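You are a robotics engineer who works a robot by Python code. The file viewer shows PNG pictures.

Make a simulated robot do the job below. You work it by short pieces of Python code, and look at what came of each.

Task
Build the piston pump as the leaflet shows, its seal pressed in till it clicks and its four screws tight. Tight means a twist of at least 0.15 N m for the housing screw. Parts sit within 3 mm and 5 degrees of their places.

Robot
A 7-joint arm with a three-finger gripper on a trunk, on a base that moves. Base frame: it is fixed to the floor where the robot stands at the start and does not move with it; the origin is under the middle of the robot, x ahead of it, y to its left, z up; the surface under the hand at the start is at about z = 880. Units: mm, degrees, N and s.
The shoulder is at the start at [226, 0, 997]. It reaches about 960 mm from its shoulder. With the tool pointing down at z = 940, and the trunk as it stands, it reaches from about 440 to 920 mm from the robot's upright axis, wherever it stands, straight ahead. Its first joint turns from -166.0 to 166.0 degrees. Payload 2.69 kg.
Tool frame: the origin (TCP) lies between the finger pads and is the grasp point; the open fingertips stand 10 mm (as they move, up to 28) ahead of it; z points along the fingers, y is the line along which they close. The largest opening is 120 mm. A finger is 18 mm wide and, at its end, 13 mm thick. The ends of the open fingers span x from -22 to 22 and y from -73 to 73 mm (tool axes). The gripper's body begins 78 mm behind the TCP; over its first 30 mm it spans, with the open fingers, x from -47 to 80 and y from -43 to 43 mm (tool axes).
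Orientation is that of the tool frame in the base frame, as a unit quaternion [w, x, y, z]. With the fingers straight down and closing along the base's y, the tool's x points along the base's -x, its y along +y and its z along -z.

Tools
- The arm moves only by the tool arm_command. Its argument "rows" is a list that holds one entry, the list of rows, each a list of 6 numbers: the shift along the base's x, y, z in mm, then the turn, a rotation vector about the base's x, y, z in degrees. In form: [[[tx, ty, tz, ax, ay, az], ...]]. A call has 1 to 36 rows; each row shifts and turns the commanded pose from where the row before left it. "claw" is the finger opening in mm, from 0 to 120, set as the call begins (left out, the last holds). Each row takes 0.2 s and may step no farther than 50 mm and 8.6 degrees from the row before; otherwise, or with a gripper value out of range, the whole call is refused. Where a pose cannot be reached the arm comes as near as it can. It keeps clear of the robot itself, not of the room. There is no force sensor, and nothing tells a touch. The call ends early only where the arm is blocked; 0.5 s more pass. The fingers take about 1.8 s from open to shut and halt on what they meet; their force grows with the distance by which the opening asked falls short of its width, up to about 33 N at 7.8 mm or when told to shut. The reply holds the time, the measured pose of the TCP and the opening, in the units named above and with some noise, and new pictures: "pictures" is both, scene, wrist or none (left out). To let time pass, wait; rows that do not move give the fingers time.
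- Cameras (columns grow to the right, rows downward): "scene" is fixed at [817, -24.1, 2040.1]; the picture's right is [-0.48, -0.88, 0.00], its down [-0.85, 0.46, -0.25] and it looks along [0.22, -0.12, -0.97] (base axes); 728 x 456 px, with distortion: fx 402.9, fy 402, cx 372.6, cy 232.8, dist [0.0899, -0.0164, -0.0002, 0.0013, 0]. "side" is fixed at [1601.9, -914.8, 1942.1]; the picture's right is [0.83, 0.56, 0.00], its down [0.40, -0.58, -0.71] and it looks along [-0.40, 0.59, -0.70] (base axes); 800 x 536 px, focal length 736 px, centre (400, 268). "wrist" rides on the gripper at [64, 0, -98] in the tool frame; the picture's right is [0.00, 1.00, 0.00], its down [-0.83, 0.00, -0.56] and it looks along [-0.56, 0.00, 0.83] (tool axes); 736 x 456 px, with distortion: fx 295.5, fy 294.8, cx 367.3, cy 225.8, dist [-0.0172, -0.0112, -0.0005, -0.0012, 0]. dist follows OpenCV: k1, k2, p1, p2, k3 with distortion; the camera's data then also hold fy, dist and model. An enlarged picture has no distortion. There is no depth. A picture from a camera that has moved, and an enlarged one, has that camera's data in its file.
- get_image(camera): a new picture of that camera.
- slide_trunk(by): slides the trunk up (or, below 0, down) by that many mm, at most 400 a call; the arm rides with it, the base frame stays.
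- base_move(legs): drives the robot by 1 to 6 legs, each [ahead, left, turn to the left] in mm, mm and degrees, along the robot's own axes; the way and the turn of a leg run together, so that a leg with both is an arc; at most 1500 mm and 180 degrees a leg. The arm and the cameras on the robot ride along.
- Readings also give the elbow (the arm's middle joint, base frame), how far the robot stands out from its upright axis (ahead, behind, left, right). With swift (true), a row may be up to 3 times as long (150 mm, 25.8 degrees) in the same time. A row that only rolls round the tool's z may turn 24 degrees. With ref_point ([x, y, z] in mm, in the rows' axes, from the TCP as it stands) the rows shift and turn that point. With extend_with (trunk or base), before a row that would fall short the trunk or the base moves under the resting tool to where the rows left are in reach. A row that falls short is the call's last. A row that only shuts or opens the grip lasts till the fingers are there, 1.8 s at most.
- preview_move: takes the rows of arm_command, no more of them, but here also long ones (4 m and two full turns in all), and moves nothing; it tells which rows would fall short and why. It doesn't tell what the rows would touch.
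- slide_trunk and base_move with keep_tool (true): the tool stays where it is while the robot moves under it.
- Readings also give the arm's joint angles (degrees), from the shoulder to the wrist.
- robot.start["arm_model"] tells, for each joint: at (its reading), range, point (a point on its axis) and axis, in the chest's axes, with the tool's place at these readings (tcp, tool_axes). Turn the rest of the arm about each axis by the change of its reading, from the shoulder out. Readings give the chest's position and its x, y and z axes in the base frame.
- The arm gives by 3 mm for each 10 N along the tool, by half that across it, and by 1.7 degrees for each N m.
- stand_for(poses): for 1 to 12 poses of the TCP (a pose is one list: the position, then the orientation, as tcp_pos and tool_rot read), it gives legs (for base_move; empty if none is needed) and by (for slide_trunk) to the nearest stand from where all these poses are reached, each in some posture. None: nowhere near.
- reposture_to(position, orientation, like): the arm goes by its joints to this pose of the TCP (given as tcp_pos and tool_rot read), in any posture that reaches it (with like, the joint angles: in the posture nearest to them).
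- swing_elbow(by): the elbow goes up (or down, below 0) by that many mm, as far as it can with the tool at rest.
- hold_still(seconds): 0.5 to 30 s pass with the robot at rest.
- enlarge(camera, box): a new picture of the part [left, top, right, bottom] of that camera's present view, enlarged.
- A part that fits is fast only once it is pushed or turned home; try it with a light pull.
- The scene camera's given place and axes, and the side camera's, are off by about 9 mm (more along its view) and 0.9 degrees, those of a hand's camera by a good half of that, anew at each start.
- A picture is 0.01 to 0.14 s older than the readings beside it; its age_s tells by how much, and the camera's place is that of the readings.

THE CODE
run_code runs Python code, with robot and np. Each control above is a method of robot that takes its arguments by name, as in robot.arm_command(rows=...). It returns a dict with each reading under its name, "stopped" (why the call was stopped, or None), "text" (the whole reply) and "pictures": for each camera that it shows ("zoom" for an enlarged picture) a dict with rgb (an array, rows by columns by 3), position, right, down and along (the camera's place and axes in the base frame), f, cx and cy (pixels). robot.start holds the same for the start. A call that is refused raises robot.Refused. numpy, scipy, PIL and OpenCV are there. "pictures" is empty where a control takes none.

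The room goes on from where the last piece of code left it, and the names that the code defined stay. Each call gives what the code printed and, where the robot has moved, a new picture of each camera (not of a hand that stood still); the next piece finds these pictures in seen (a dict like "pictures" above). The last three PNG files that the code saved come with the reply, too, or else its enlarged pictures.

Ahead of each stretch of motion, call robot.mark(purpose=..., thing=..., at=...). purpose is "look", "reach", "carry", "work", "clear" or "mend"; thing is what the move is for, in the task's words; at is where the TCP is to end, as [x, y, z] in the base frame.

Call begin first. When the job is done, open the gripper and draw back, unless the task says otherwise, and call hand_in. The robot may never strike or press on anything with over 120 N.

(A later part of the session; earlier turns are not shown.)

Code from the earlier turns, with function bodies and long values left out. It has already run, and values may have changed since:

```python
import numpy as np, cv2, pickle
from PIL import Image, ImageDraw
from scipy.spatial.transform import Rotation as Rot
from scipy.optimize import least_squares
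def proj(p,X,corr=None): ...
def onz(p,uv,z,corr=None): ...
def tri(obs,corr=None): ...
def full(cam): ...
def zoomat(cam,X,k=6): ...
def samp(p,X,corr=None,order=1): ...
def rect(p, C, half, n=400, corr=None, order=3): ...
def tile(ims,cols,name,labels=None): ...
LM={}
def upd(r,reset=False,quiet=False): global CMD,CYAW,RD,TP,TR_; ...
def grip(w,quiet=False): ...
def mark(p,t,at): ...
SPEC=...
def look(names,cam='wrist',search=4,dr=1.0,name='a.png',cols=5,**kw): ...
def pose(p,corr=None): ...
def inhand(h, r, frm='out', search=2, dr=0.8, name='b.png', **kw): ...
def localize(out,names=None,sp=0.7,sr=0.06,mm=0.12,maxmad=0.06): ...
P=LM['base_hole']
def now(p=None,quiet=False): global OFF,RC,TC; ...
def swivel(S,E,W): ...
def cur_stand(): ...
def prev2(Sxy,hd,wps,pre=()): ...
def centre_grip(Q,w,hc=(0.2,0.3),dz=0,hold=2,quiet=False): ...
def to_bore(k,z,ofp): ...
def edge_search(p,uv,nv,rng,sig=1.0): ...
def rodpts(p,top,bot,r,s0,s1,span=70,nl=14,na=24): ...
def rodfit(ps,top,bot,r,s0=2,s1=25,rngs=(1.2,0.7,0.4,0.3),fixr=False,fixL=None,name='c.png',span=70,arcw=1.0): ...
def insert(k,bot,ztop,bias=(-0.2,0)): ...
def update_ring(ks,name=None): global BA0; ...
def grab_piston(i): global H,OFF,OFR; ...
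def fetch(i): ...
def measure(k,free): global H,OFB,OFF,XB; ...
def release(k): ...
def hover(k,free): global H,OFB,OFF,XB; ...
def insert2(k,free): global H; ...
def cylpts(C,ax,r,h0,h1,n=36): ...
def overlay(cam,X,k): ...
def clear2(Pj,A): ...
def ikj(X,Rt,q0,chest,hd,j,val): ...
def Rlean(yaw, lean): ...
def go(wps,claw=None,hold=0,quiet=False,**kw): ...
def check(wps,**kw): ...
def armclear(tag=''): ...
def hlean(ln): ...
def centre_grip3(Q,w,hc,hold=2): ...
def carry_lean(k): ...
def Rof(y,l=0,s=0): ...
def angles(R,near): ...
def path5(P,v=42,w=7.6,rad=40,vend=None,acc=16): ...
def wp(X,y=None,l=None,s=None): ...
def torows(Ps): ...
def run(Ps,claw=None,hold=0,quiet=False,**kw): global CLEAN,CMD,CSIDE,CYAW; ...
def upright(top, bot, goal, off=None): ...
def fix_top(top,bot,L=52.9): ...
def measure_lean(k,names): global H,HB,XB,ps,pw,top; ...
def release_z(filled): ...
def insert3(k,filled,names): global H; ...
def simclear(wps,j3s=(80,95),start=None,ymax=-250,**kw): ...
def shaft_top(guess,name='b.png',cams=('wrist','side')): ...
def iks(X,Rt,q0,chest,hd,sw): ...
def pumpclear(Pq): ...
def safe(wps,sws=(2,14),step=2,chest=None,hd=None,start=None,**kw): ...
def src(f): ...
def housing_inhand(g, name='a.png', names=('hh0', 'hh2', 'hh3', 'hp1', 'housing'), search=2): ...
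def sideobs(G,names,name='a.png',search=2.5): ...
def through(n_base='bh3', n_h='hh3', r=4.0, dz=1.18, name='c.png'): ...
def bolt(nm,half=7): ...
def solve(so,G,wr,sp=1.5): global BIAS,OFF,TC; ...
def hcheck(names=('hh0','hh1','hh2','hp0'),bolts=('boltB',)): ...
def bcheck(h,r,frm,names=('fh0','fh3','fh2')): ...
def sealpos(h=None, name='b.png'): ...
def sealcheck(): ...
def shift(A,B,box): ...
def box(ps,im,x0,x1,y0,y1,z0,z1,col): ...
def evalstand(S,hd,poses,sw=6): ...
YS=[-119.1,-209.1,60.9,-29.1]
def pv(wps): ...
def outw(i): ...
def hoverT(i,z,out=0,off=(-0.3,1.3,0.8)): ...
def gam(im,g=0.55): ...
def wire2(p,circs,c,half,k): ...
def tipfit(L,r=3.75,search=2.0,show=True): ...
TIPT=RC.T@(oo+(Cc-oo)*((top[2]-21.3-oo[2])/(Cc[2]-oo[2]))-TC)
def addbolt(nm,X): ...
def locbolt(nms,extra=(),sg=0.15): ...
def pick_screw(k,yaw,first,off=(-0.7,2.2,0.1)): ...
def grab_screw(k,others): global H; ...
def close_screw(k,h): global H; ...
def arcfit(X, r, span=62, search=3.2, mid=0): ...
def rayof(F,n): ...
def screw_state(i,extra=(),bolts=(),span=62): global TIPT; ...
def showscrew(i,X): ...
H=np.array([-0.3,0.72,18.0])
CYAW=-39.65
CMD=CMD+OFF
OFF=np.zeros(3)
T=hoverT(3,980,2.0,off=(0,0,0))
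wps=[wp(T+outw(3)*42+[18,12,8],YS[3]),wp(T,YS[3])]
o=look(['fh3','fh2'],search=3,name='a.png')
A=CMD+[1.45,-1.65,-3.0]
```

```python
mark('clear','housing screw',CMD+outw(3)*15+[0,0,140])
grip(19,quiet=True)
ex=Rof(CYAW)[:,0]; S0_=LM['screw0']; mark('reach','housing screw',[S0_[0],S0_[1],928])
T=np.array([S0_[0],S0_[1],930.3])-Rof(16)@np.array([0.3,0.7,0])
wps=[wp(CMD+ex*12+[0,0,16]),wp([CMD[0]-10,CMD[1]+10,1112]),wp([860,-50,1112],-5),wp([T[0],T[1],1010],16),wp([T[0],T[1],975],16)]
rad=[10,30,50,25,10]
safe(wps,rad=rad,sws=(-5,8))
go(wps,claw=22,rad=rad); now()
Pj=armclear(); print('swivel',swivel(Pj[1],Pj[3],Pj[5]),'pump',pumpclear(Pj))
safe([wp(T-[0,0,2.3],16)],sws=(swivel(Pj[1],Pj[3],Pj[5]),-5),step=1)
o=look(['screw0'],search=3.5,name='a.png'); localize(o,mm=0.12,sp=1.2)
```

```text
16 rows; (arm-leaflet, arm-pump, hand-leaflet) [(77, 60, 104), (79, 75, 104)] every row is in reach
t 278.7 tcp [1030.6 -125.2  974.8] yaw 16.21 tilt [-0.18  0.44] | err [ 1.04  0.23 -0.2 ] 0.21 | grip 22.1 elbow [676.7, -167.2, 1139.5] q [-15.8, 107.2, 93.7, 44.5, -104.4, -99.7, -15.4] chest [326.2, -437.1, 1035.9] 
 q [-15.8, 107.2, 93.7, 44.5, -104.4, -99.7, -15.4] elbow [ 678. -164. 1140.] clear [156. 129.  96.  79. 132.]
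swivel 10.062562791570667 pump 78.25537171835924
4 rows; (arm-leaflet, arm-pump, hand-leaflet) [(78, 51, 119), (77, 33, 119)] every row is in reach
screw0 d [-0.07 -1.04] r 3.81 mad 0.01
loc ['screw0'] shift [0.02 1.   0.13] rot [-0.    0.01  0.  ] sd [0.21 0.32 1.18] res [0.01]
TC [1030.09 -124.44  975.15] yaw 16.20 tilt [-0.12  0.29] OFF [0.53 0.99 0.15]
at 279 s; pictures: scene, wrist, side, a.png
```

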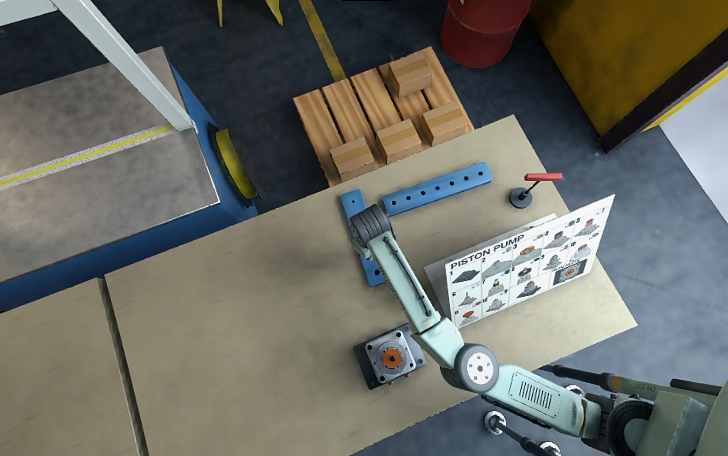

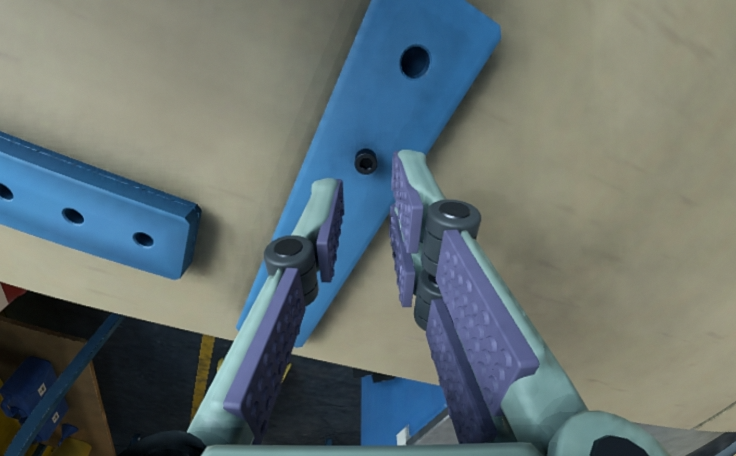

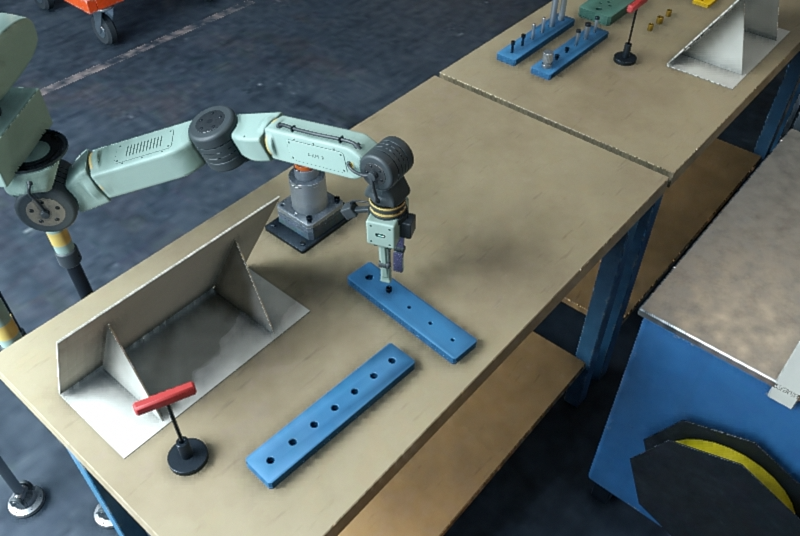

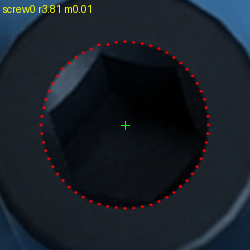

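```python
addbolt('rk',onz(full('wrist'),(415,62),900.15))
tgt=S0_-Rof(16.2)@np.array([0.3,0.7,18.2]); go([wp(CMD+tgt-TC)],claw=20,v=20,vend=4); now()
o=look(['screw0'],search=2.5,name='a.png'); locbolt(['rk'],[(rayof(o['screw0'],'screw0'),0.08)],sg=0.25)
h=RC.T@(S0_-TC); print('screw in tool',h)
assert 16.5<h[2]<20.5
centre_grip3(S0_,6,(0.3,0.7,17.9),hold=2)
H=inhand(np.array([0.3,0.7,17.9]),3.77,'out',name='b.png',dr=0.5)
Pj=armclear(); print('pump',pumpclear(Pj))
```

```text
t 279.9 tcp [1029.1 -126.8  927.6] yaw 16.21 tilt [-0.05  0.34] | err [ 0.06 -0.38 -0.54] 0.21 | grip 19.6 elbow [672.7, -151.1, 1115.2] q [-18.4, 103.5, 93.5, 50.4, -102.2, -96.1, -18.4] chest [326.2, -437.0, 1035.9] 
screw0 d [0.43 0.16] r 3.81 mad 0.01
rk seen at offset [0.42 0.  ] ncc 0.98
TC [1029.1  -126.07  927.76] yaw 16.23 tilt [-0.13  0.45] OFF [ 0.07  0.35 -0.38]
shift [-0.42 -0.15 -0.01] res 0.5562640338915088
screw in tool [-0.32  1.04 17.69]
grip 11.1
in hand [ 0.29  0.79 17.9 ] r 3.75 mad 0.02 by size [-0.13  0.8  18.62]
 q [-18.2, 103.5, 93.4, 50.0, -102.2, -96.2, -18.1] elbow [ 672. -148. 1118.] clear [154. 130.  95.  78. 131.]
pump 49.80102474109994
at 281 s; pictures: scene, wrist, side, a.png, b.png
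```

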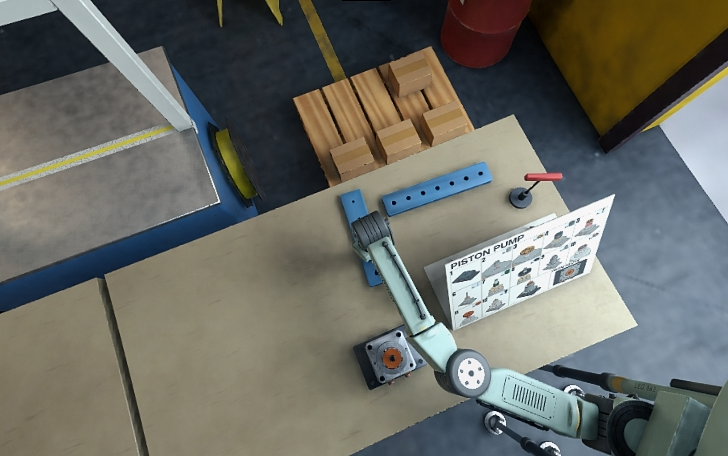

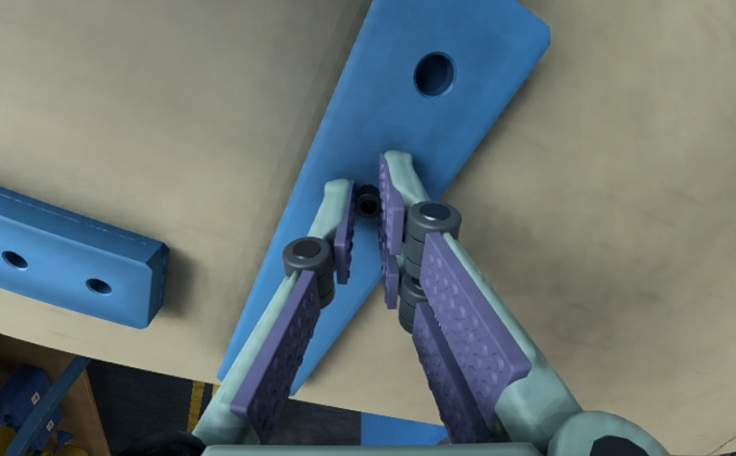

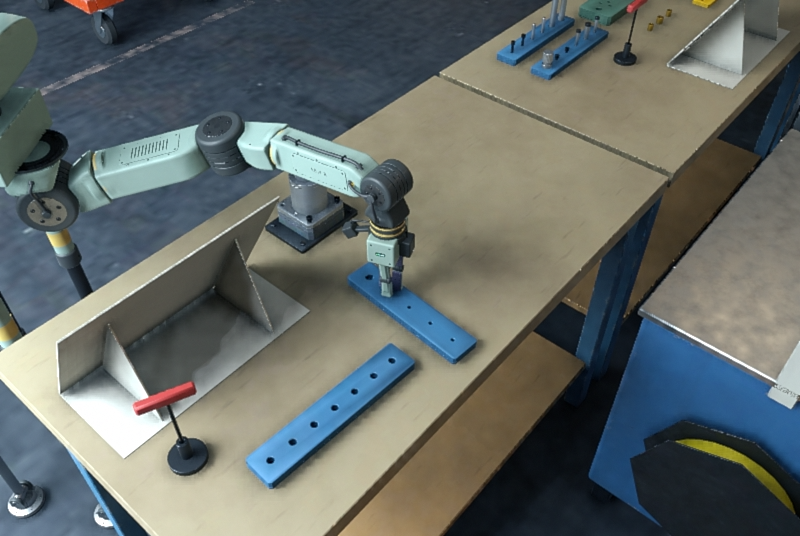

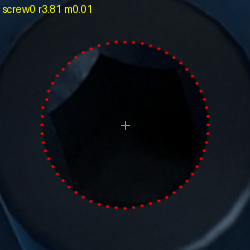

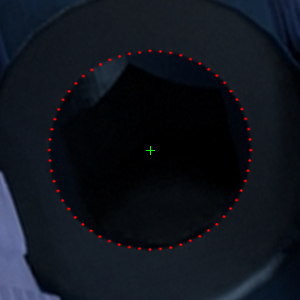

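```python
H=np.array([0.15,0.79,18.1])
T=hoverT(2,980,2.0,off=(0,0,0.3)); mark('carry','housing screw',np.r_[LM['fh2'][:2],962])
wps=[wp([CMD[0],CMD[1],990]),wp([800,-122,995],48),wp(T+outw(2)*14+[8,-22,6],YS[2]),wp(T,YS[2])]
rad=[25,40,14,10]
safe(wps,rad=rad,sws=(-5,8),step=1)
go(wps,rad=rad,vend=4,v=36); now()
o=look(['fh2'],search=3,name='a.png')
Image.fromarray(zoomat('side',LM['fh2']+[0,0,30],6)['rgb']).save('c.png')
```

```text
13 rows; (arm-leaflet, arm-pump, hand-leaflet) [(60, 39, 51), (60, 55, 51)] every row is in reach
t 284.4 tcp [715.5 -72.3 979.4] yaw 60.83 tilt [-0.26 -0.02] | err [-0.81  1.3  -0.3 ] -0.07 | grip 11.1 elbow [358.0, -58.7, 1170.3] q [-75.1, 110.6, 76.8, 109.4, -113.9, -95.1, -68.6] chest [325.3, -438.3, 1036.7] 
fh2 d [-0.33  0.19] r 5.16 mad 0.01
at 284 s; pictures: scene, wrist, side, a.png, c.png
```

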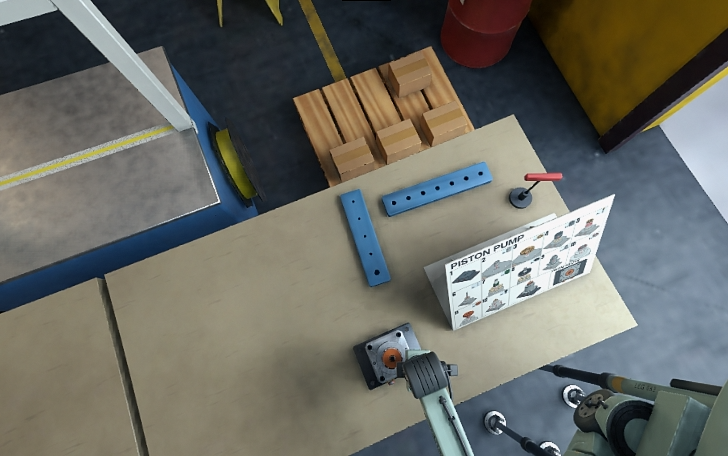

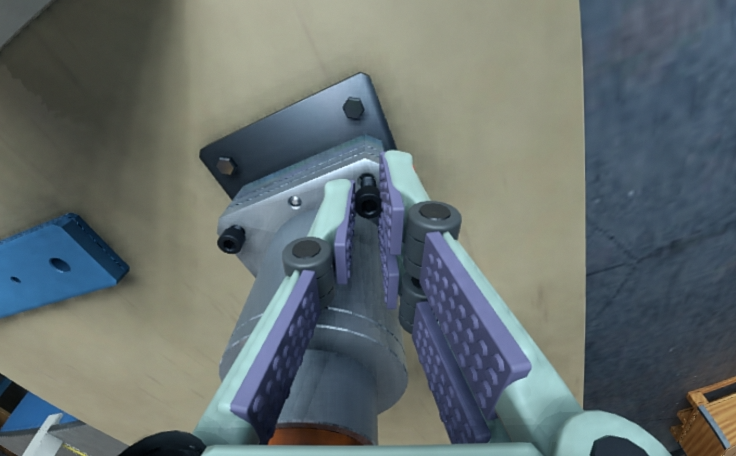

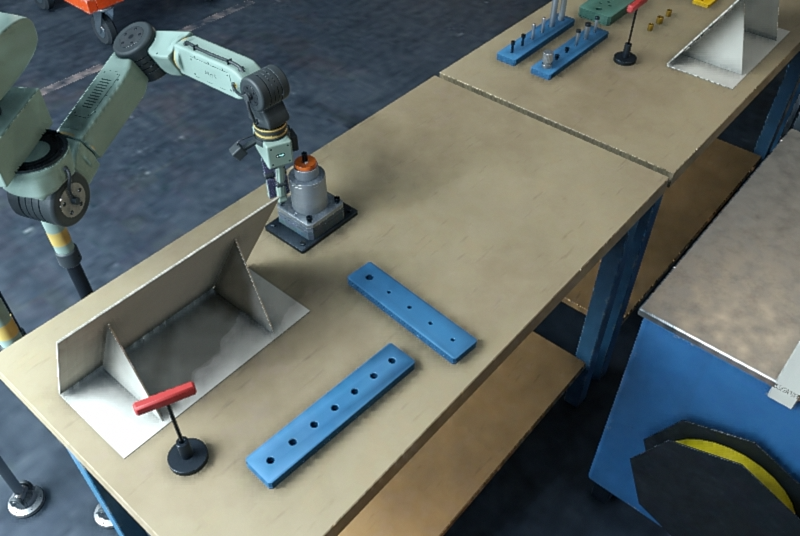

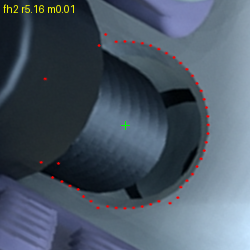

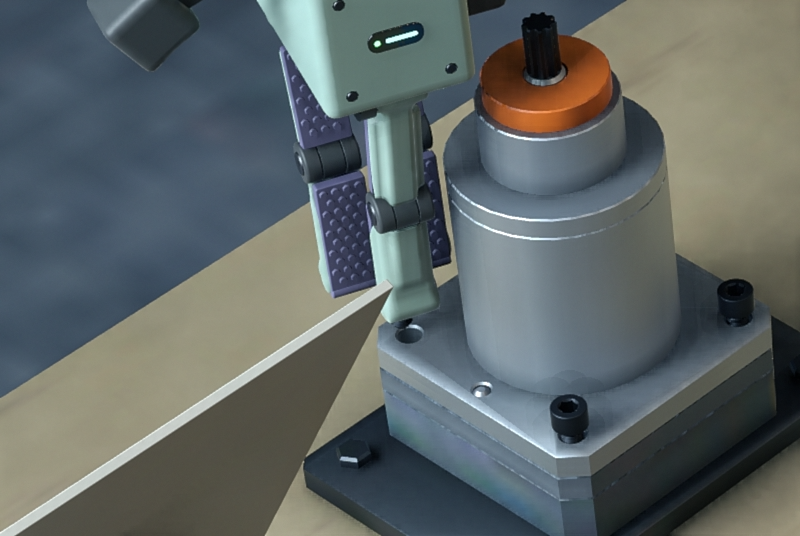

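```python
for i in range(4): LM['h%d'%i]=np.r_[LM['fh%d'%i][:2],944.4]; SPEC['h%d'%i]=(3.77,'out')
o1=look(['h1'],search=2,dr=0.5,name='a.png'); o2=look(['h1','h0'],cam='side',search=2,dr=0.6,name='c.png')
e=screw_state(2,[(rayof(o['fh2'],'fh2'),0.1),(rayof(o1['h1'],'h1'),0.4)])
addbolt('b2',onz(full('wrist'),(353,108),893)); addbolt('b2b',onz(full('wrist'),(226,166),893))
```

```text
h1 d [0.39 0.27] r 3.79 mad 0.01
h1 d [-0.96  0.63] r 3.72 mad 0.08
h0 d [1.37 1.63] r 4.09 mad 0.10
rim seen at offset [-0.3   0.12] score 10.1
TC [716.8  -72.86 978.69] yaw 60.77 tilt [-0.23 -0.04] OFF [ 0.49  0.74 -1.01]
shift [ 0.42  0.05 -0.51] res 0.498241812830571
L 21.3 tip offset (to camera, across) 1.40 0.10 r 3.80 score 7.0 [715.32 -73.92 939.29]
tip in tool [ 1.55  0.65 39.4 ] head [ 0.15  0.79 18.1 ] tip - hole [-1.78 -1.83  6.92]
at 284 s; pictures: a.png, c.png, b.png
```

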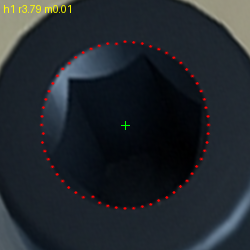

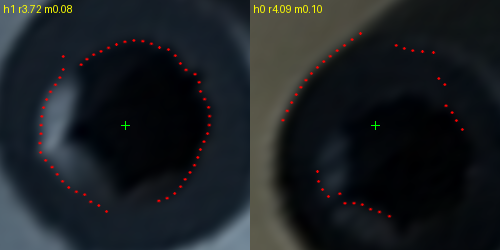

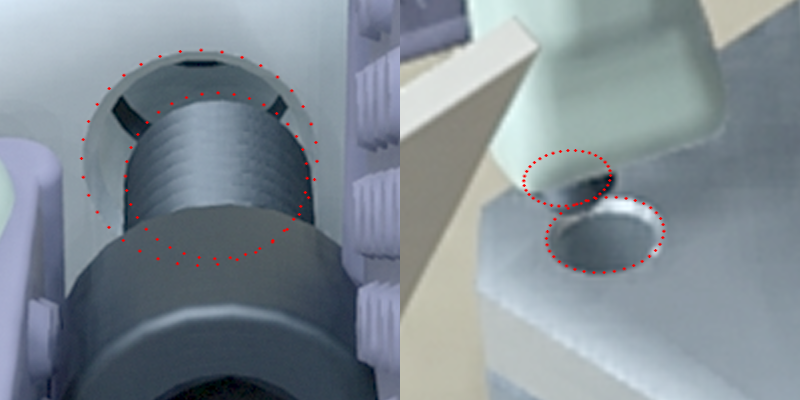

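```python
A=CMD+[1.5,1.45,-2.5]
go([wp(A),wp([A[0],A[1],CMD[2]-7.2-9.2])],v=3.5,rad=0.8,vend=2.5); now()
locbolt(['b2','b2b'])
h=inhand(H,3.77,'out',name='a.png',dr=0.5)
print('head top',TC+RC@H,'tip - hole',TC+RC@TIPT-LM['fh2'])
showscrew(2,TC+RC@H)
```

```text
t 285.7 tcp [717.3 -71.1 962.5] yaw 60.83 tilt [-0.16  0.04] | err [-0.51  1.05 -0.8 ] -0.07 | grip 11.5 elbow [358.6, -52.9, 1160.7] q [-74.9, 109.3, 78.3, 110.3, -112.2, -94.0, -68.9] chest [325.1, -438.6, 1036.8] 
b2 seen at offset [-0.17  0.25] ncc 1.00
b2b seen at offset [-0.17  0.42] ncc 0.99
TC [718.03 -71.67 962.61] yaw 60.79 tilt [-0.26 -0.07] OFF [ 0.22  0.48 -0.69]
shift [ 0.15 -0.34  0.04] res 0.5522520963006391
in hand [ 0.6   0.76 18.1 ] r 3.78 mad 0.01 by size [ 0.76  0.75 17.81]
head top [717.18 -71.44 944.51] tip - hole [-0.57 -0.66 -9.16]
at 286 s; pictures: scene, wrist, side, a.png, b.png
```

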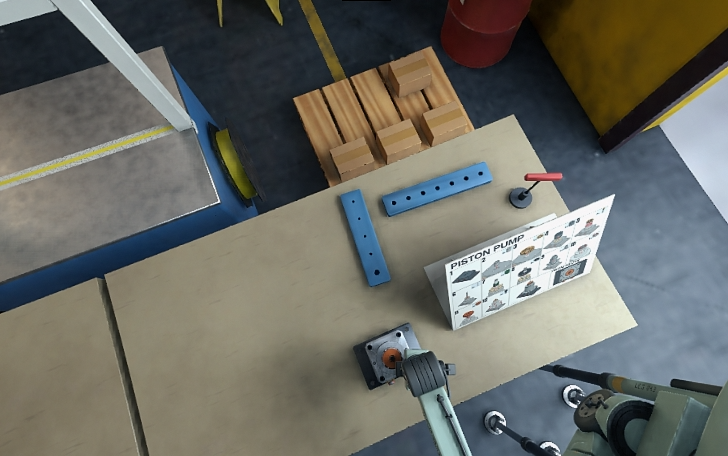

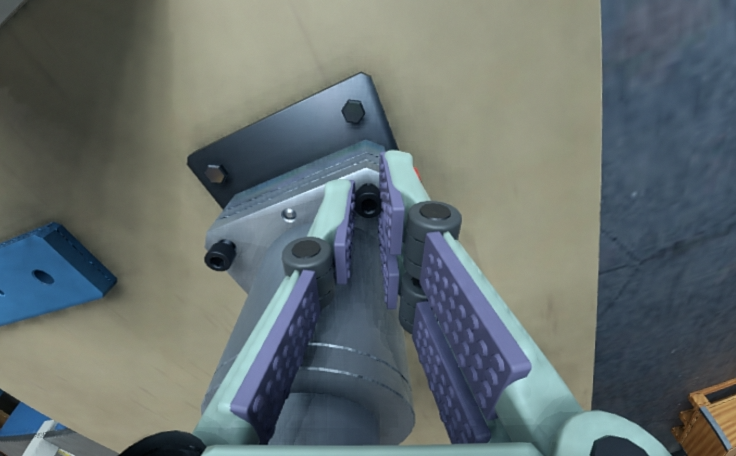

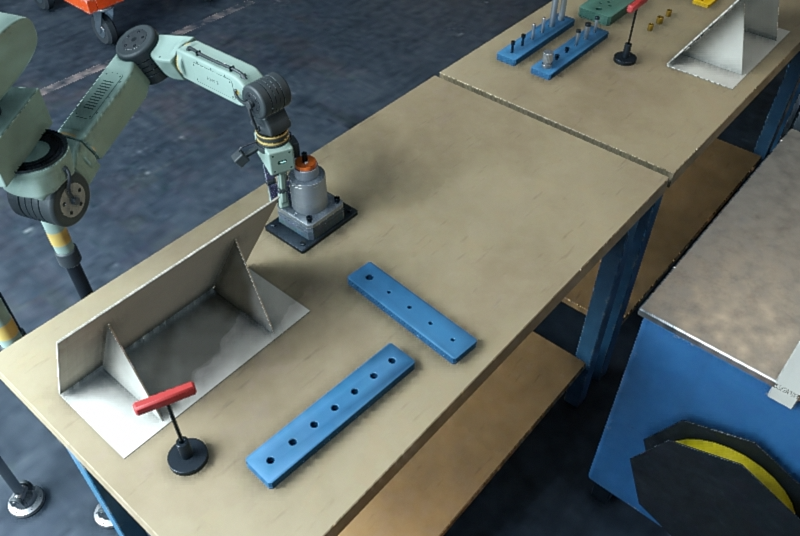

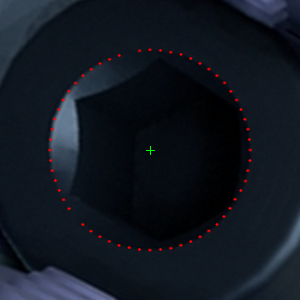

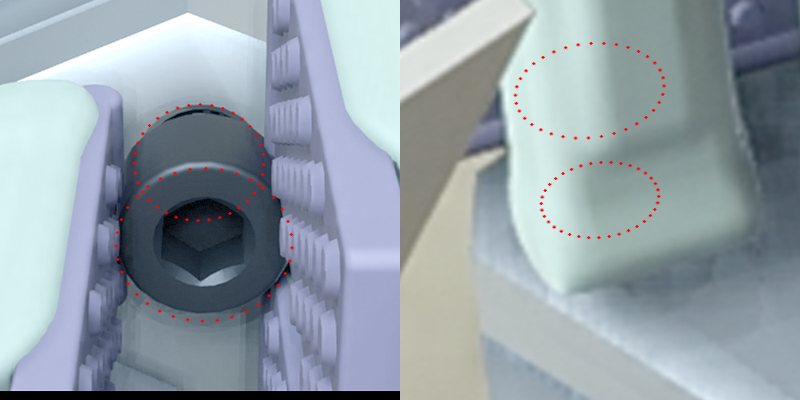

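```python
mark('clear','housing screw',CMD+outw(2)*15+[0,0,100])
grip(19,quiet=True); now(); locbolt(['b2','b2b'])
def hexfit(i,cam='wrist',C=None,search=0.8,a=3.12,R=3.77,p=None):
    C=LM['h%d'%i] if C is None else C
    p=p or zoomat(cam,C,6); ph=np.radians(np.linspace(-27,27,13)); t=np.radians(np.arange(0,360,10.))
    def curve(th):
        A=(np.radians(th+30)+np.arange(6)[:,None]*np.pi/3); r=a/np.cos(ph)[None]
        X=np.stack([r*np.cos(A+ph),r*np.sin(A+ph),-(R-r)+0*A],-1).reshape(-1,3); N=np.stack([np.cos(A)+0*ph,np.sin(A)+0*ph,0*A+0*ph],-1).reshape(-1,3); return X,N
    Nc=np.stack([np.cos(t),np.sin(t),0*t],-1); k=0.1 if cam=='wrist' else 0.22
    def sc(dx,dy,th,hexa=True,circ=True):
        Cc=C+[dx,dy,0]; s=0
        if hexa:
            X,N=curve(th); I=np.log(samp(p,np.vstack([Cc+X+N*k,Cc+X-N*k])).mean(-1)+4); s+=np.clip(I[:78]-I[78:],-.1,.4).sum()
        if circ:
            I=np.log(samp(p,np.vstack([Cc+Nc*(R+k),Cc+Nc*(R-k)])).mean(-1)+4); s+=np.clip(abs(I[:36]-I[36:]),0,.3).sum()*1.5
        return s
    b=max((sc(dx,dy,th),dx,dy,th) for dx in np.arange(-search,search+.01,.2) for dy in np.arange(-search,search+.01,.2) for th in range(0,60,5))
    b=max((sc(b[1]+dx,b[2]+dy,b[3]+th),b[1]+dx,b[2]+dy,b[3]+th) for dx in np.arange(-.15,.16,.05) for dy in np.arange(-.15,.16,.05) for th in range(-4,5,1))
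    Cc=C+[b[1],b[2],0]; print('head',i,cam,'offset %.2f %.2f phase %d score %.1f'%(b[1],b[2],b[3]%60,b[0]))
    im=gam(rect(p,Cc,8,320),0.5).copy(); o,_=pose(p); X=Cc+curve(b[3])[0]; X=o+(X-o)*((Cc[2]-o[2])/(X[:,2]-o[2]))[:,None]
    for x in X: cv2.circle(im,(int((160-(x[1]-Cc[1])*20)*16),int((160-(x[0]-Cc[0])*20)*16)),12,(255,0,0),-1,cv2.LINE_AA,4)
    return Cc,b[3]%60,im,p
R_=[hexfit(2),hexfit(1),hexfit(1,'side',search=1.2),hexfit(0,'side',search=1.2)]
tile([r[2] for r in R_],4,'a.png')
K=np.array([966,-597,1052.])
pk1=zoomat('side',K,6); pk2=zoomat('scene',K,6)
Image.fromarray(pk1['rgb']).save('b.png'); Image.fromarray(pk2['rgb']).save('c.png')
```

```text
b2 seen at offset [-0.42  0.08] ncc 1.00
b2b seen at offset [-0.17  0.08] ncc 0.99
TC [718.01 -71.45 961.62] yaw 61.25 tilt [-0.29 -0.04] OFF [ 0.2   0.7  -1.68]
shift [ 0.44 -0.03 -0.34] res 0.17776215246125088
head 2 wrist offset 0.05 0.35 phase 56 score 43.1
head 1 wrist offset 0.55 0.15 phase 48 score 43.4
head 1 side offset -1.00 0.45 phase 47 score 43.7
head 0 side offset -0.80 0.60 phase 58 score 40.5
at 286 s; pictures: scene, wrist, side, a.png, b.png, c.png
```

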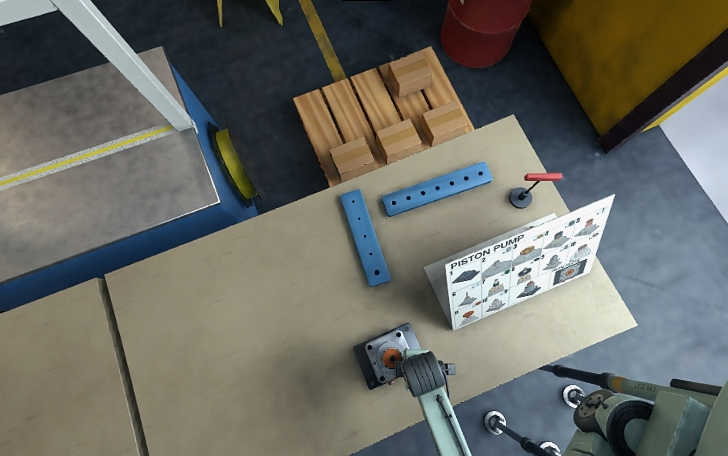

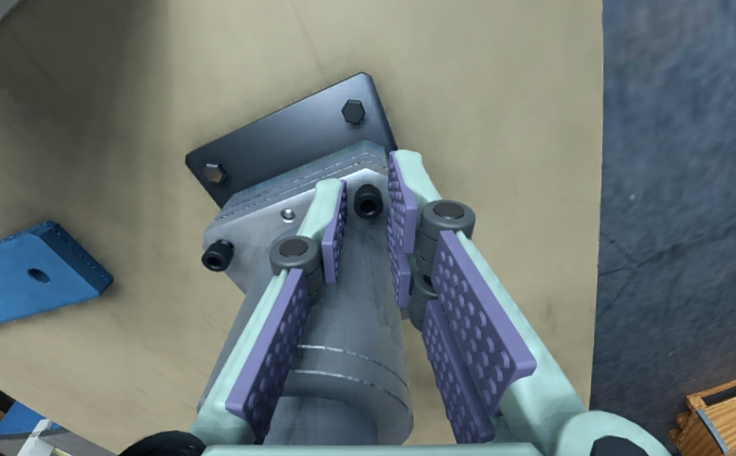

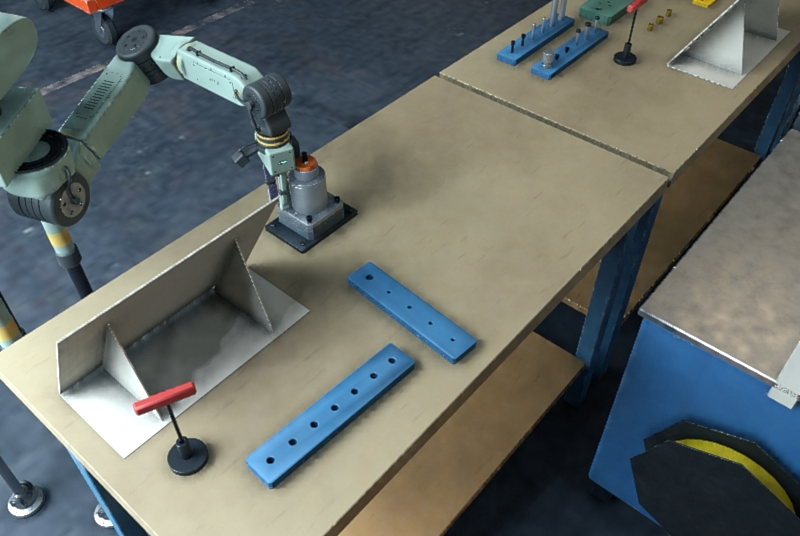

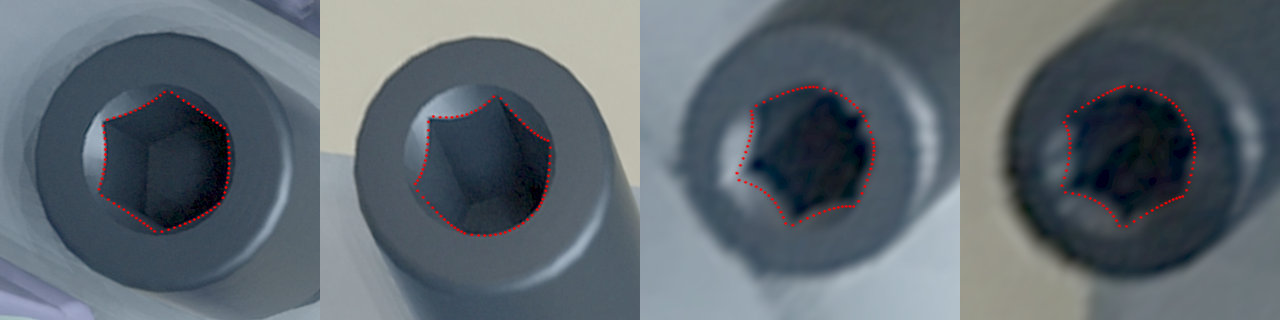

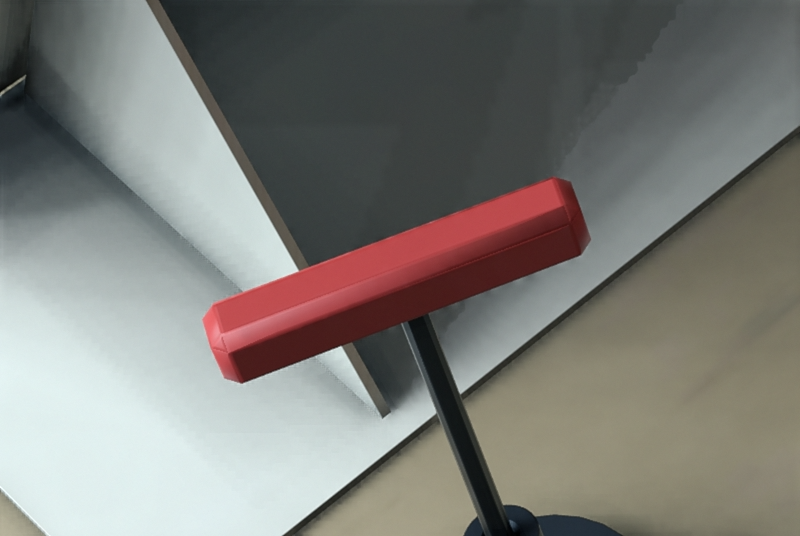

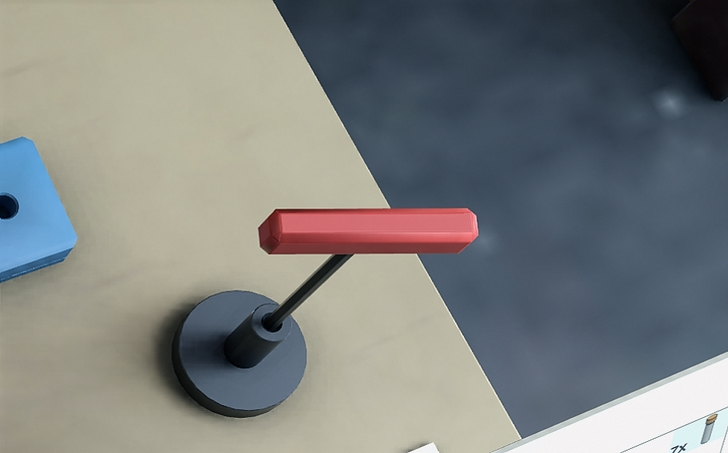

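```python
HEX={2:56.,1:47.5,0:58.}
for i in range(4): LM['h%d'%i]=np.r_[LM['fh%d'%i][:2]+[-0.1,-0.05],945.1]
pts=[tri([(pk1,a),(pk2,b)]) for a,b in [((564,205),(282,211)),((555,179),(282,234)),((224,333),(470,211)),((217,305),(470,233))]]
for q_ in pts: print(q_)
Q=np.array([q_[0] for q_ in pts]); KC=Q.mean(0); ax=(Q[0]+Q[1]-Q[2]-Q[3])/2; print('top centre',KC,'axis',ax,np.linalg.norm(ax),'az',np.degrees(np.arctan2(ax[1],ax[0])),'width',np.linalg.norm(Q[0]-Q[1]),np.linalg.norm(Q[2]-Q[3]))
def handle_pts(L=90,W=16,Hh=18,c=3):
    # vertices of a chamfered box; origin at the middle of the top, x along, z down
    V=[]
    for sx in(-1,1):
        for sy in(-1,1):
            for z0,sz in((0,1),(Hh,-1)):
                V+=[[sx*(L/2-c),sy*(W/2-c),z0],[sx*(L/2-c),sy*W/2,z0+sz*c],[sx*L/2,sy*(W/2-c),z0+sz*c]]
    return np.array(V,float)
a=ax/np.linalg.norm(ax); zz=np.array([0,0,-1.]); zz-=a*(zz@a); zz/=np.linalg.norm(zz); RK=np.stack([a,np.cross(zz,a),zz],1)
ims=[]
for p in (pk1,pk2):
    im=p['rgb'].copy()
    for u_ in proj(p,KC+handle_pts()@RK.T): cv2.circle(im,(int(u_[0]),int(u_[1])),2,(255,255,0),-1)
    ims.append(im)
Image.fromarray(ims[0]).save('a.png'); Image.fromarray(ims[1]).save('b.png')
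ps=zoomat('side',LM['keystand'],6); Image.fromarray(gam(ps['rgb'],0.7)).save('c.png')
```

```text
(array([ 989.76, -564.22, 1058.99]), [0.34343872085132754, 0.34343872085143295])
(array([ 981.14, -559.19, 1057.25]), [0.23998381807153704, 0.23998381807137611])
(array([ 950.04, -636.  , 1058.31]), [0.05844573585673471, 0.05844573585668969])
(array([ 941.71, -631.01, 1057.01]), [0.26579133418506584, 0.2657913341850097])
top centre [ 965.66 -597.6  1057.89] axis [39.58 71.8   0.46] 81.98638093780988 az 61.13638455244047 width 10.1303990989403 9.804539604513131
at 286 s; pictures: a.png, b.png, c.png
```

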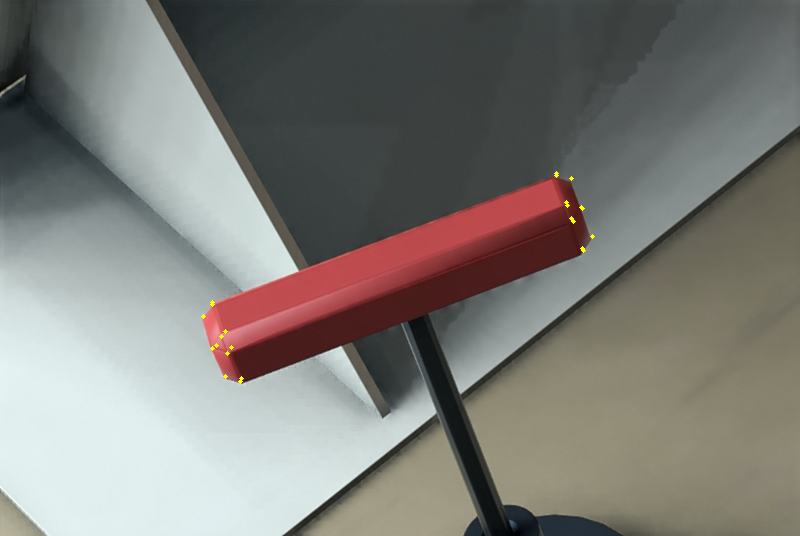

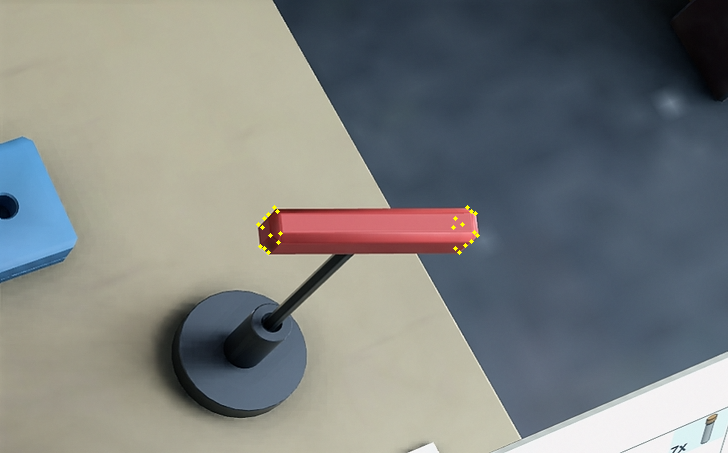

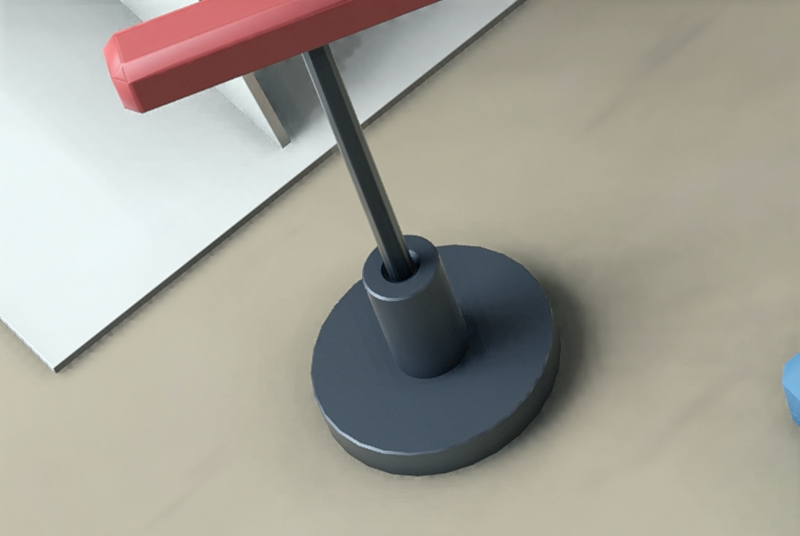

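```python
KC=np.array([965.7,-597.6,1058.3]); KAZ=61.1
ex=Rof(CYAW)[:,0]
wps=[wp(CMD+ex*12+[0,0,16]),wp([CMD[0]-6,CMD[1]-14,1110]),wp([850,-130,1128]),wp([975,-205,1128]),wp([980,-400,1128]),wp([KC[0],KC[1],1125],KAZ-0.2),wp([KC[0],KC[1],1102],KAZ-0.2)]
rad=[10,40,40,60,40,15,10]
safe(wps,rad=rad,sws=(-6,0,8),step=1)
safe([wp([KC[0],KC[1],1065],KAZ)],sws=(-6,0,8),start=wps[-1],step=1)
```

```text
23 rows; (arm-leaflet, arm-pump, hand-leaflet) [(54, 113, 61), (55, 113, 61), (72, 113, 61)] every row is in reach
3 rows; (arm-leaflet, arm-pump, hand-leaflet) [(19, 259, 66), (32, 261, 66), (50, 267, 66)] every row is in reach
at 286 s; pictures: scene, wrist, side
```

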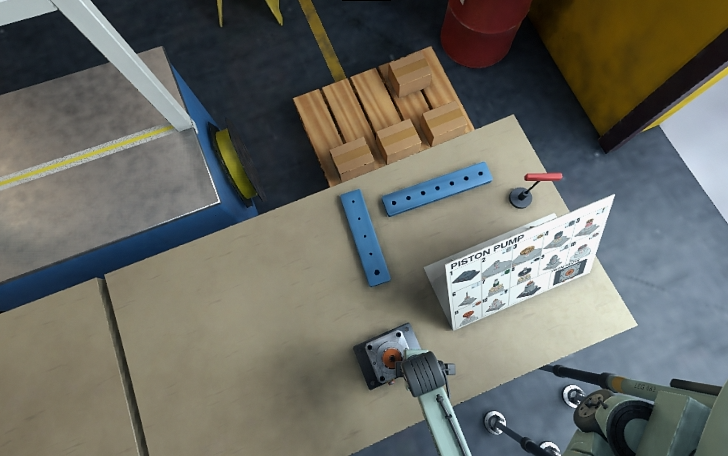

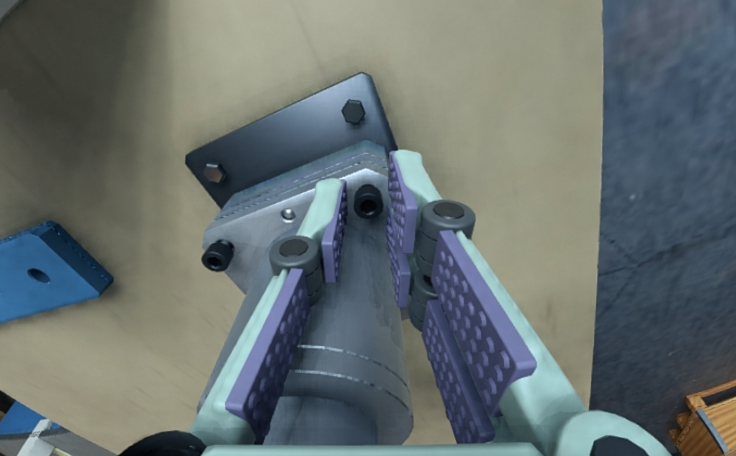

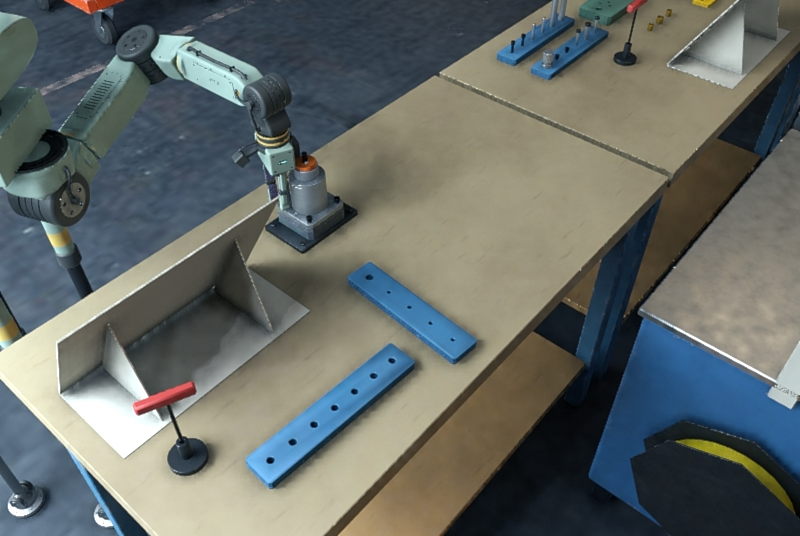

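```python
mark('reach','hex key for the screws',[KC[0],KC[1],1065.3])
go(wps,claw=22,rad=rad,v=38); now()
Pj=armclear(); sw=swivel(Pj[1],Pj[3],Pj[5]); print('swivel',sw)
safe([wp([KC[0],KC[1],1065],KAZ)],sws=(sw,),step=1)
pw=zoomat('wrist',KC,2.2); im=pw['rgb'].copy()
for u_ in proj(pw,KC+handle_pts()@RK.T): cv2.circle(im,(int(u_[0]),int(u_[1])),2,(255,255,0),-1)
Image.fromarray(im).save('a.png')
Image.fromarray(zoomat('side',P+[0,0,20],6)['rgb']).save('c.png')
```

```text
t 291.8 tcp [ 964.  -595.8 1100.4] yaw 61.34 tilt [-0.35 -0.08] | err [-1.7  1.8 -1.6] 0.44 | grip 21.2 elbow [725.8, -355.3, 1216.4] q [17.8, 119.9, 87.6, 58.1, -115.2, -107.2, -111.7] chest [326.4, -436.7, 1037.6] 
 q [17.8, 119.9, 87.6, 58.1, -115.2, -107.2, -111.7] elbow [ 725. -354. 1218.] clear [135. 102.  85.  94.  96.]
swivel 13.656904246230246
3 rows; (arm-leaflet, arm-pump, hand-leaflet) [(63, 273, 66)] every row is in reach
at 292 s; pictures: scene, wrist, side, a.png, c.png
```

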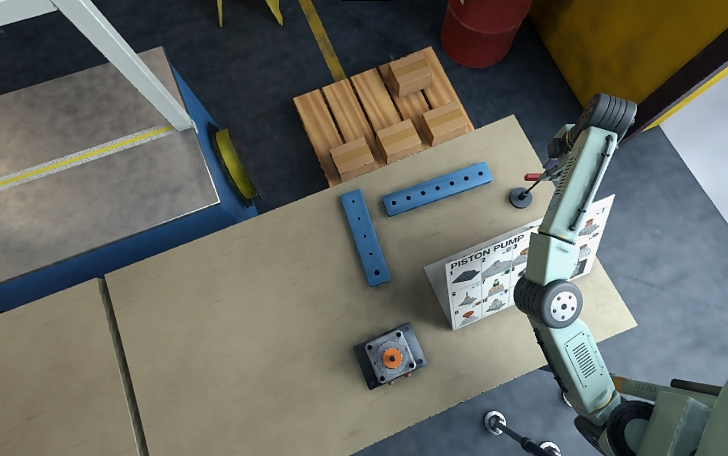

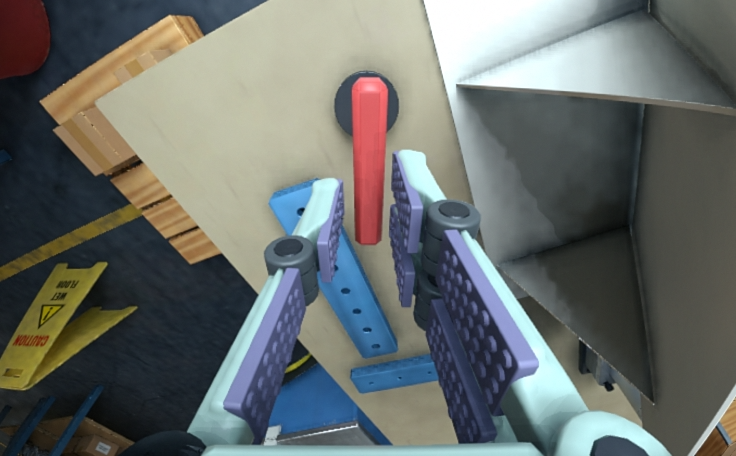

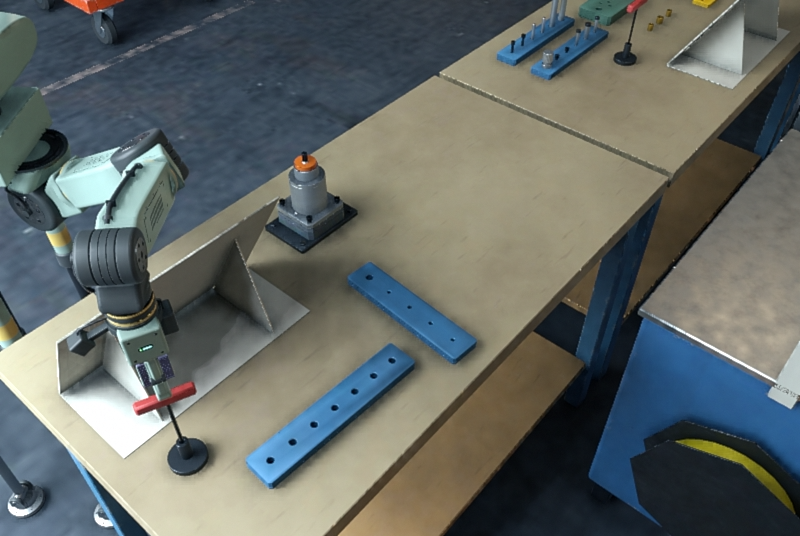

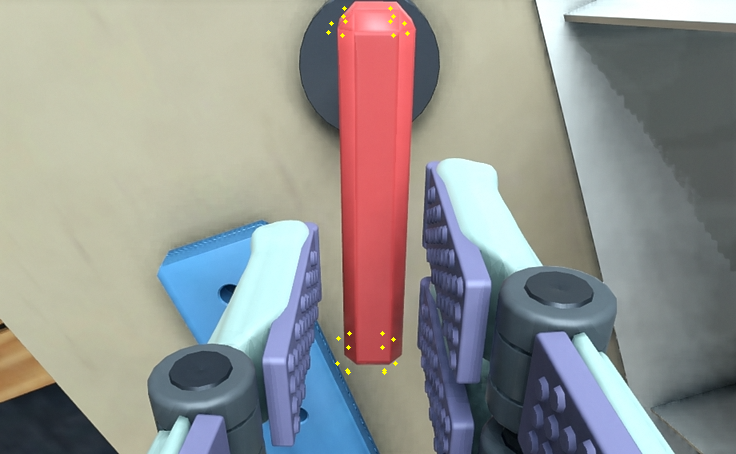

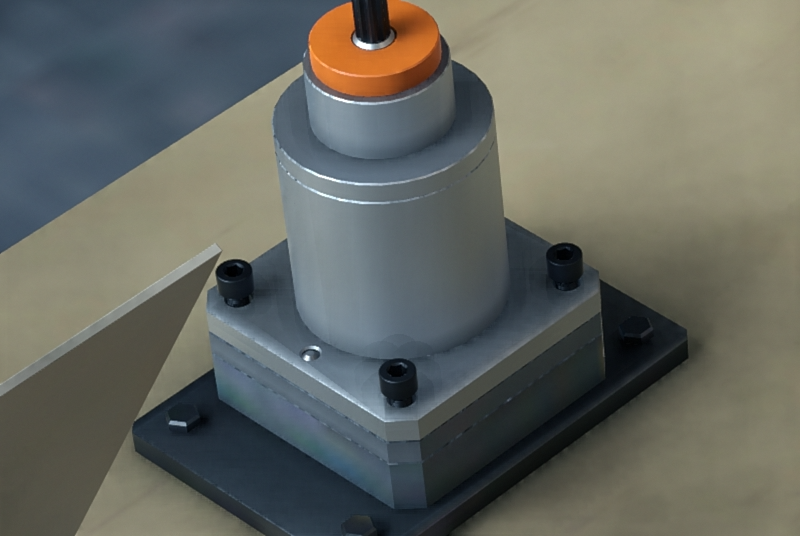

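```python
from scipy.spatial import ConvexHull
def hull_edges(V):
    h=ConvexHull(V); E={}
    for s,eq in zip(h.simplices,h.equations):
        for i,j in((0,1),(1,2),(0,2)): E.setdefault(tuple(sorted((s[i],s[j]))),[]).append(eq[:3])
    return [(i,j,n[0],n[1]) for (i,j),n in E.items() if n[0]@n[1]<0.999]
HE=hull_edges(handle_pts())
def kpose(x): return x[:3],Rot.from_euler('ZYX',x[3:6],degrees=True).as_matrix()
def red(c): return (c[...,0]>1.35*c[...,1])&(c[...,0]>1.25*c[...,2])
def handlefit(ps,x0,dims,free_dims=False,rngs=(1.6,0.8,0.4,0.3),name='a.png',prior=(3,3,3,3,1.0,1.0),dcam=False):
    # x: pose of the handle's top centre in the tool frame (x,y,z, yaw,pitch,roll)
    x=np.r_[x0,dims].astype(float); xs=x.copy()
    def pts(x,sel):
        t,R=kpose(x); V=TC+(t+handle_pts(*x[6:10])@R.T)@RC.T
        i=np.array([s[0] for s in sel]); j=np.array([s[1] for s in sel]); f=np.array([s[2] for s in sel])[:,None]
        return V[i]*(1-f)+V[j]*f,V[j]-V[i]
    for rng in rngs:
        data=[]; t,R=kpose(x); V=TC+(t+handle_pts(*x[6:10])@R.T)@RC.T; Rw=RC@R
        for p in ps:
            o,Rc=pose(p); sel=[]
            for i,j,n0,n1 in HE:
                e=o-V[i]; e/=np.linalg.norm(e); a,b=(Rw@n0)@e,(Rw@n1)@e
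                if max(a,b)<0.12: continue
                sil=min(a,b)<0
                if rng>0.9 and not sil: continue
                if not sil and min(a,b)<0.15: continue
                Ls=np.linalg.norm(V[i]-V[j]); n=3 if Ls<6 else (7 if Ls<20 else 24)
                sel+=[(i,j,f,sil) for f in np.linspace(0.2 if Ls<20 else 0.03,0.8 if Ls<20 else 0.97,n)]
            X,Tt=pts(x,sel); uv=proj(p,X); tv=proj(p,X+0.01*Tt)-uv; tv/=np.linalg.norm(tv,axis=1,keepdims=True); nv=np.stack([tv[:,1],-tv[:,0]],-1)
            k=p['f']/((X-o)@Rc[:,2]); Hh_,Ww=p['rgb'].shape[:2]; km=float(np.median(k))
            q,w=edge_search(p,uv,nv,max(rng*km,1.5)); ins=(uv[:,0]>8)&(uv[:,0]<Ww-8)&(uv[:,1]>8)&(uv[:,1]<Hh_-8)
            def col(u): u=np.clip(u,0,[Ww-1,Hh_-1]).astype(int); return p['rgb'][u[:,1],u[:,0]].astype(float)
            r1,r2=red(col(q+nv*3)),red(col(q-nv*3)); sil=np.array([s[3] for s in sel])
            w=np.clip(w/3,0,1)*ins*np.where(sil,r1^r2,(r1&r2)*0.5); data.append((p,sel,q,nv,w,k))
        def f(x):
            rr=[((proj(p,pts(x,sel)[0])-q)*nv).sum(1)*w/k for p,sel,q,nv,w,k in data]
            rr.append((x[:6]-xs[:6])/np.array(prior)*0.1); rr.append((x[6:]-xs[6:])*(0.05 if free_dims else 30)); return np.concatenate(rr)
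        s=least_squares(f,x,loss='soft_l1',f_scale=0.1); s=least_squares(f,s.x,loss='cauchy',f_scale=0.08); x=s.x
    ims=[]
    for p,sel,q,nv,w,k in data:
        im=p['rgb'].copy()
        for u_,w_ in zip(proj(p,pts(x,sel)[0]),w): cv2.circle(im,(int(u_[0]*16-8),int(u_[1]*16-8)),16,(255,255,0) if w_>0.2 else (0,0,255),-1,cv2.LINE_AA,4)
        ims.append(cv2.resize(im,(600,380)))
    if name: tile(ims,2,name)
    print('handle in tool',x[:6],'dims',x[6:],'mad %.3f'%np.median(abs(s.fun[s.fun!=0])))
    return x
def wviews(x):
    t,R=kpose(x); return [zoomat('wrist',TC+RC@(t+R@np.array([a,0,3])),k) for a,k in((38,5),(-36,6),(0,2.4))]
x0=np.r_[RC.T@(KC-TC)+[1.2,1.3,0],0,0,0]; print(x0)
ps_=wviews(x0)+[zoomat('side',KC,6)]
xk=handlefit(ps_[:3],x0,[90,16,18,3],free_dims=False,name='a.png')
xk2=handlefit(ps_[:3],xk[:6],[90,16,18,3],free_dims=True,name='b.png',prior=(3,3,0.05,3,1,1))
xs_=handlefit([ps_[3],zoomat('scene',KC,6)],np.r_[RC.T@(KC-TC),0,0,0],[90,16,18,3],free_dims=True,name='c.png')
print('world',TC+RC@xs_[:3])
```

```text
[ 1.84  0.54 42.56  0.    0.    0.  ]
handle in tool [ 1.62  1.08 44.3   0.25 -0.37 -0.01] dims [90.   16.   18.    3.43] mad 0.019
handle in tool [ 1.62  1.08 44.3   0.24 -0.37  0.01] dims [90.   16.   18.    3.43] mad 0.019
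handle in tool [ 1.01 -0.62 43.06  0.35 -0.19  0.29] dims [89.94 15.88 19.81  3.42] mad 0.029
world [ 965.4  -597.86 1057.81]
at 292 s; pictures: a.png, b.png, c.png
```

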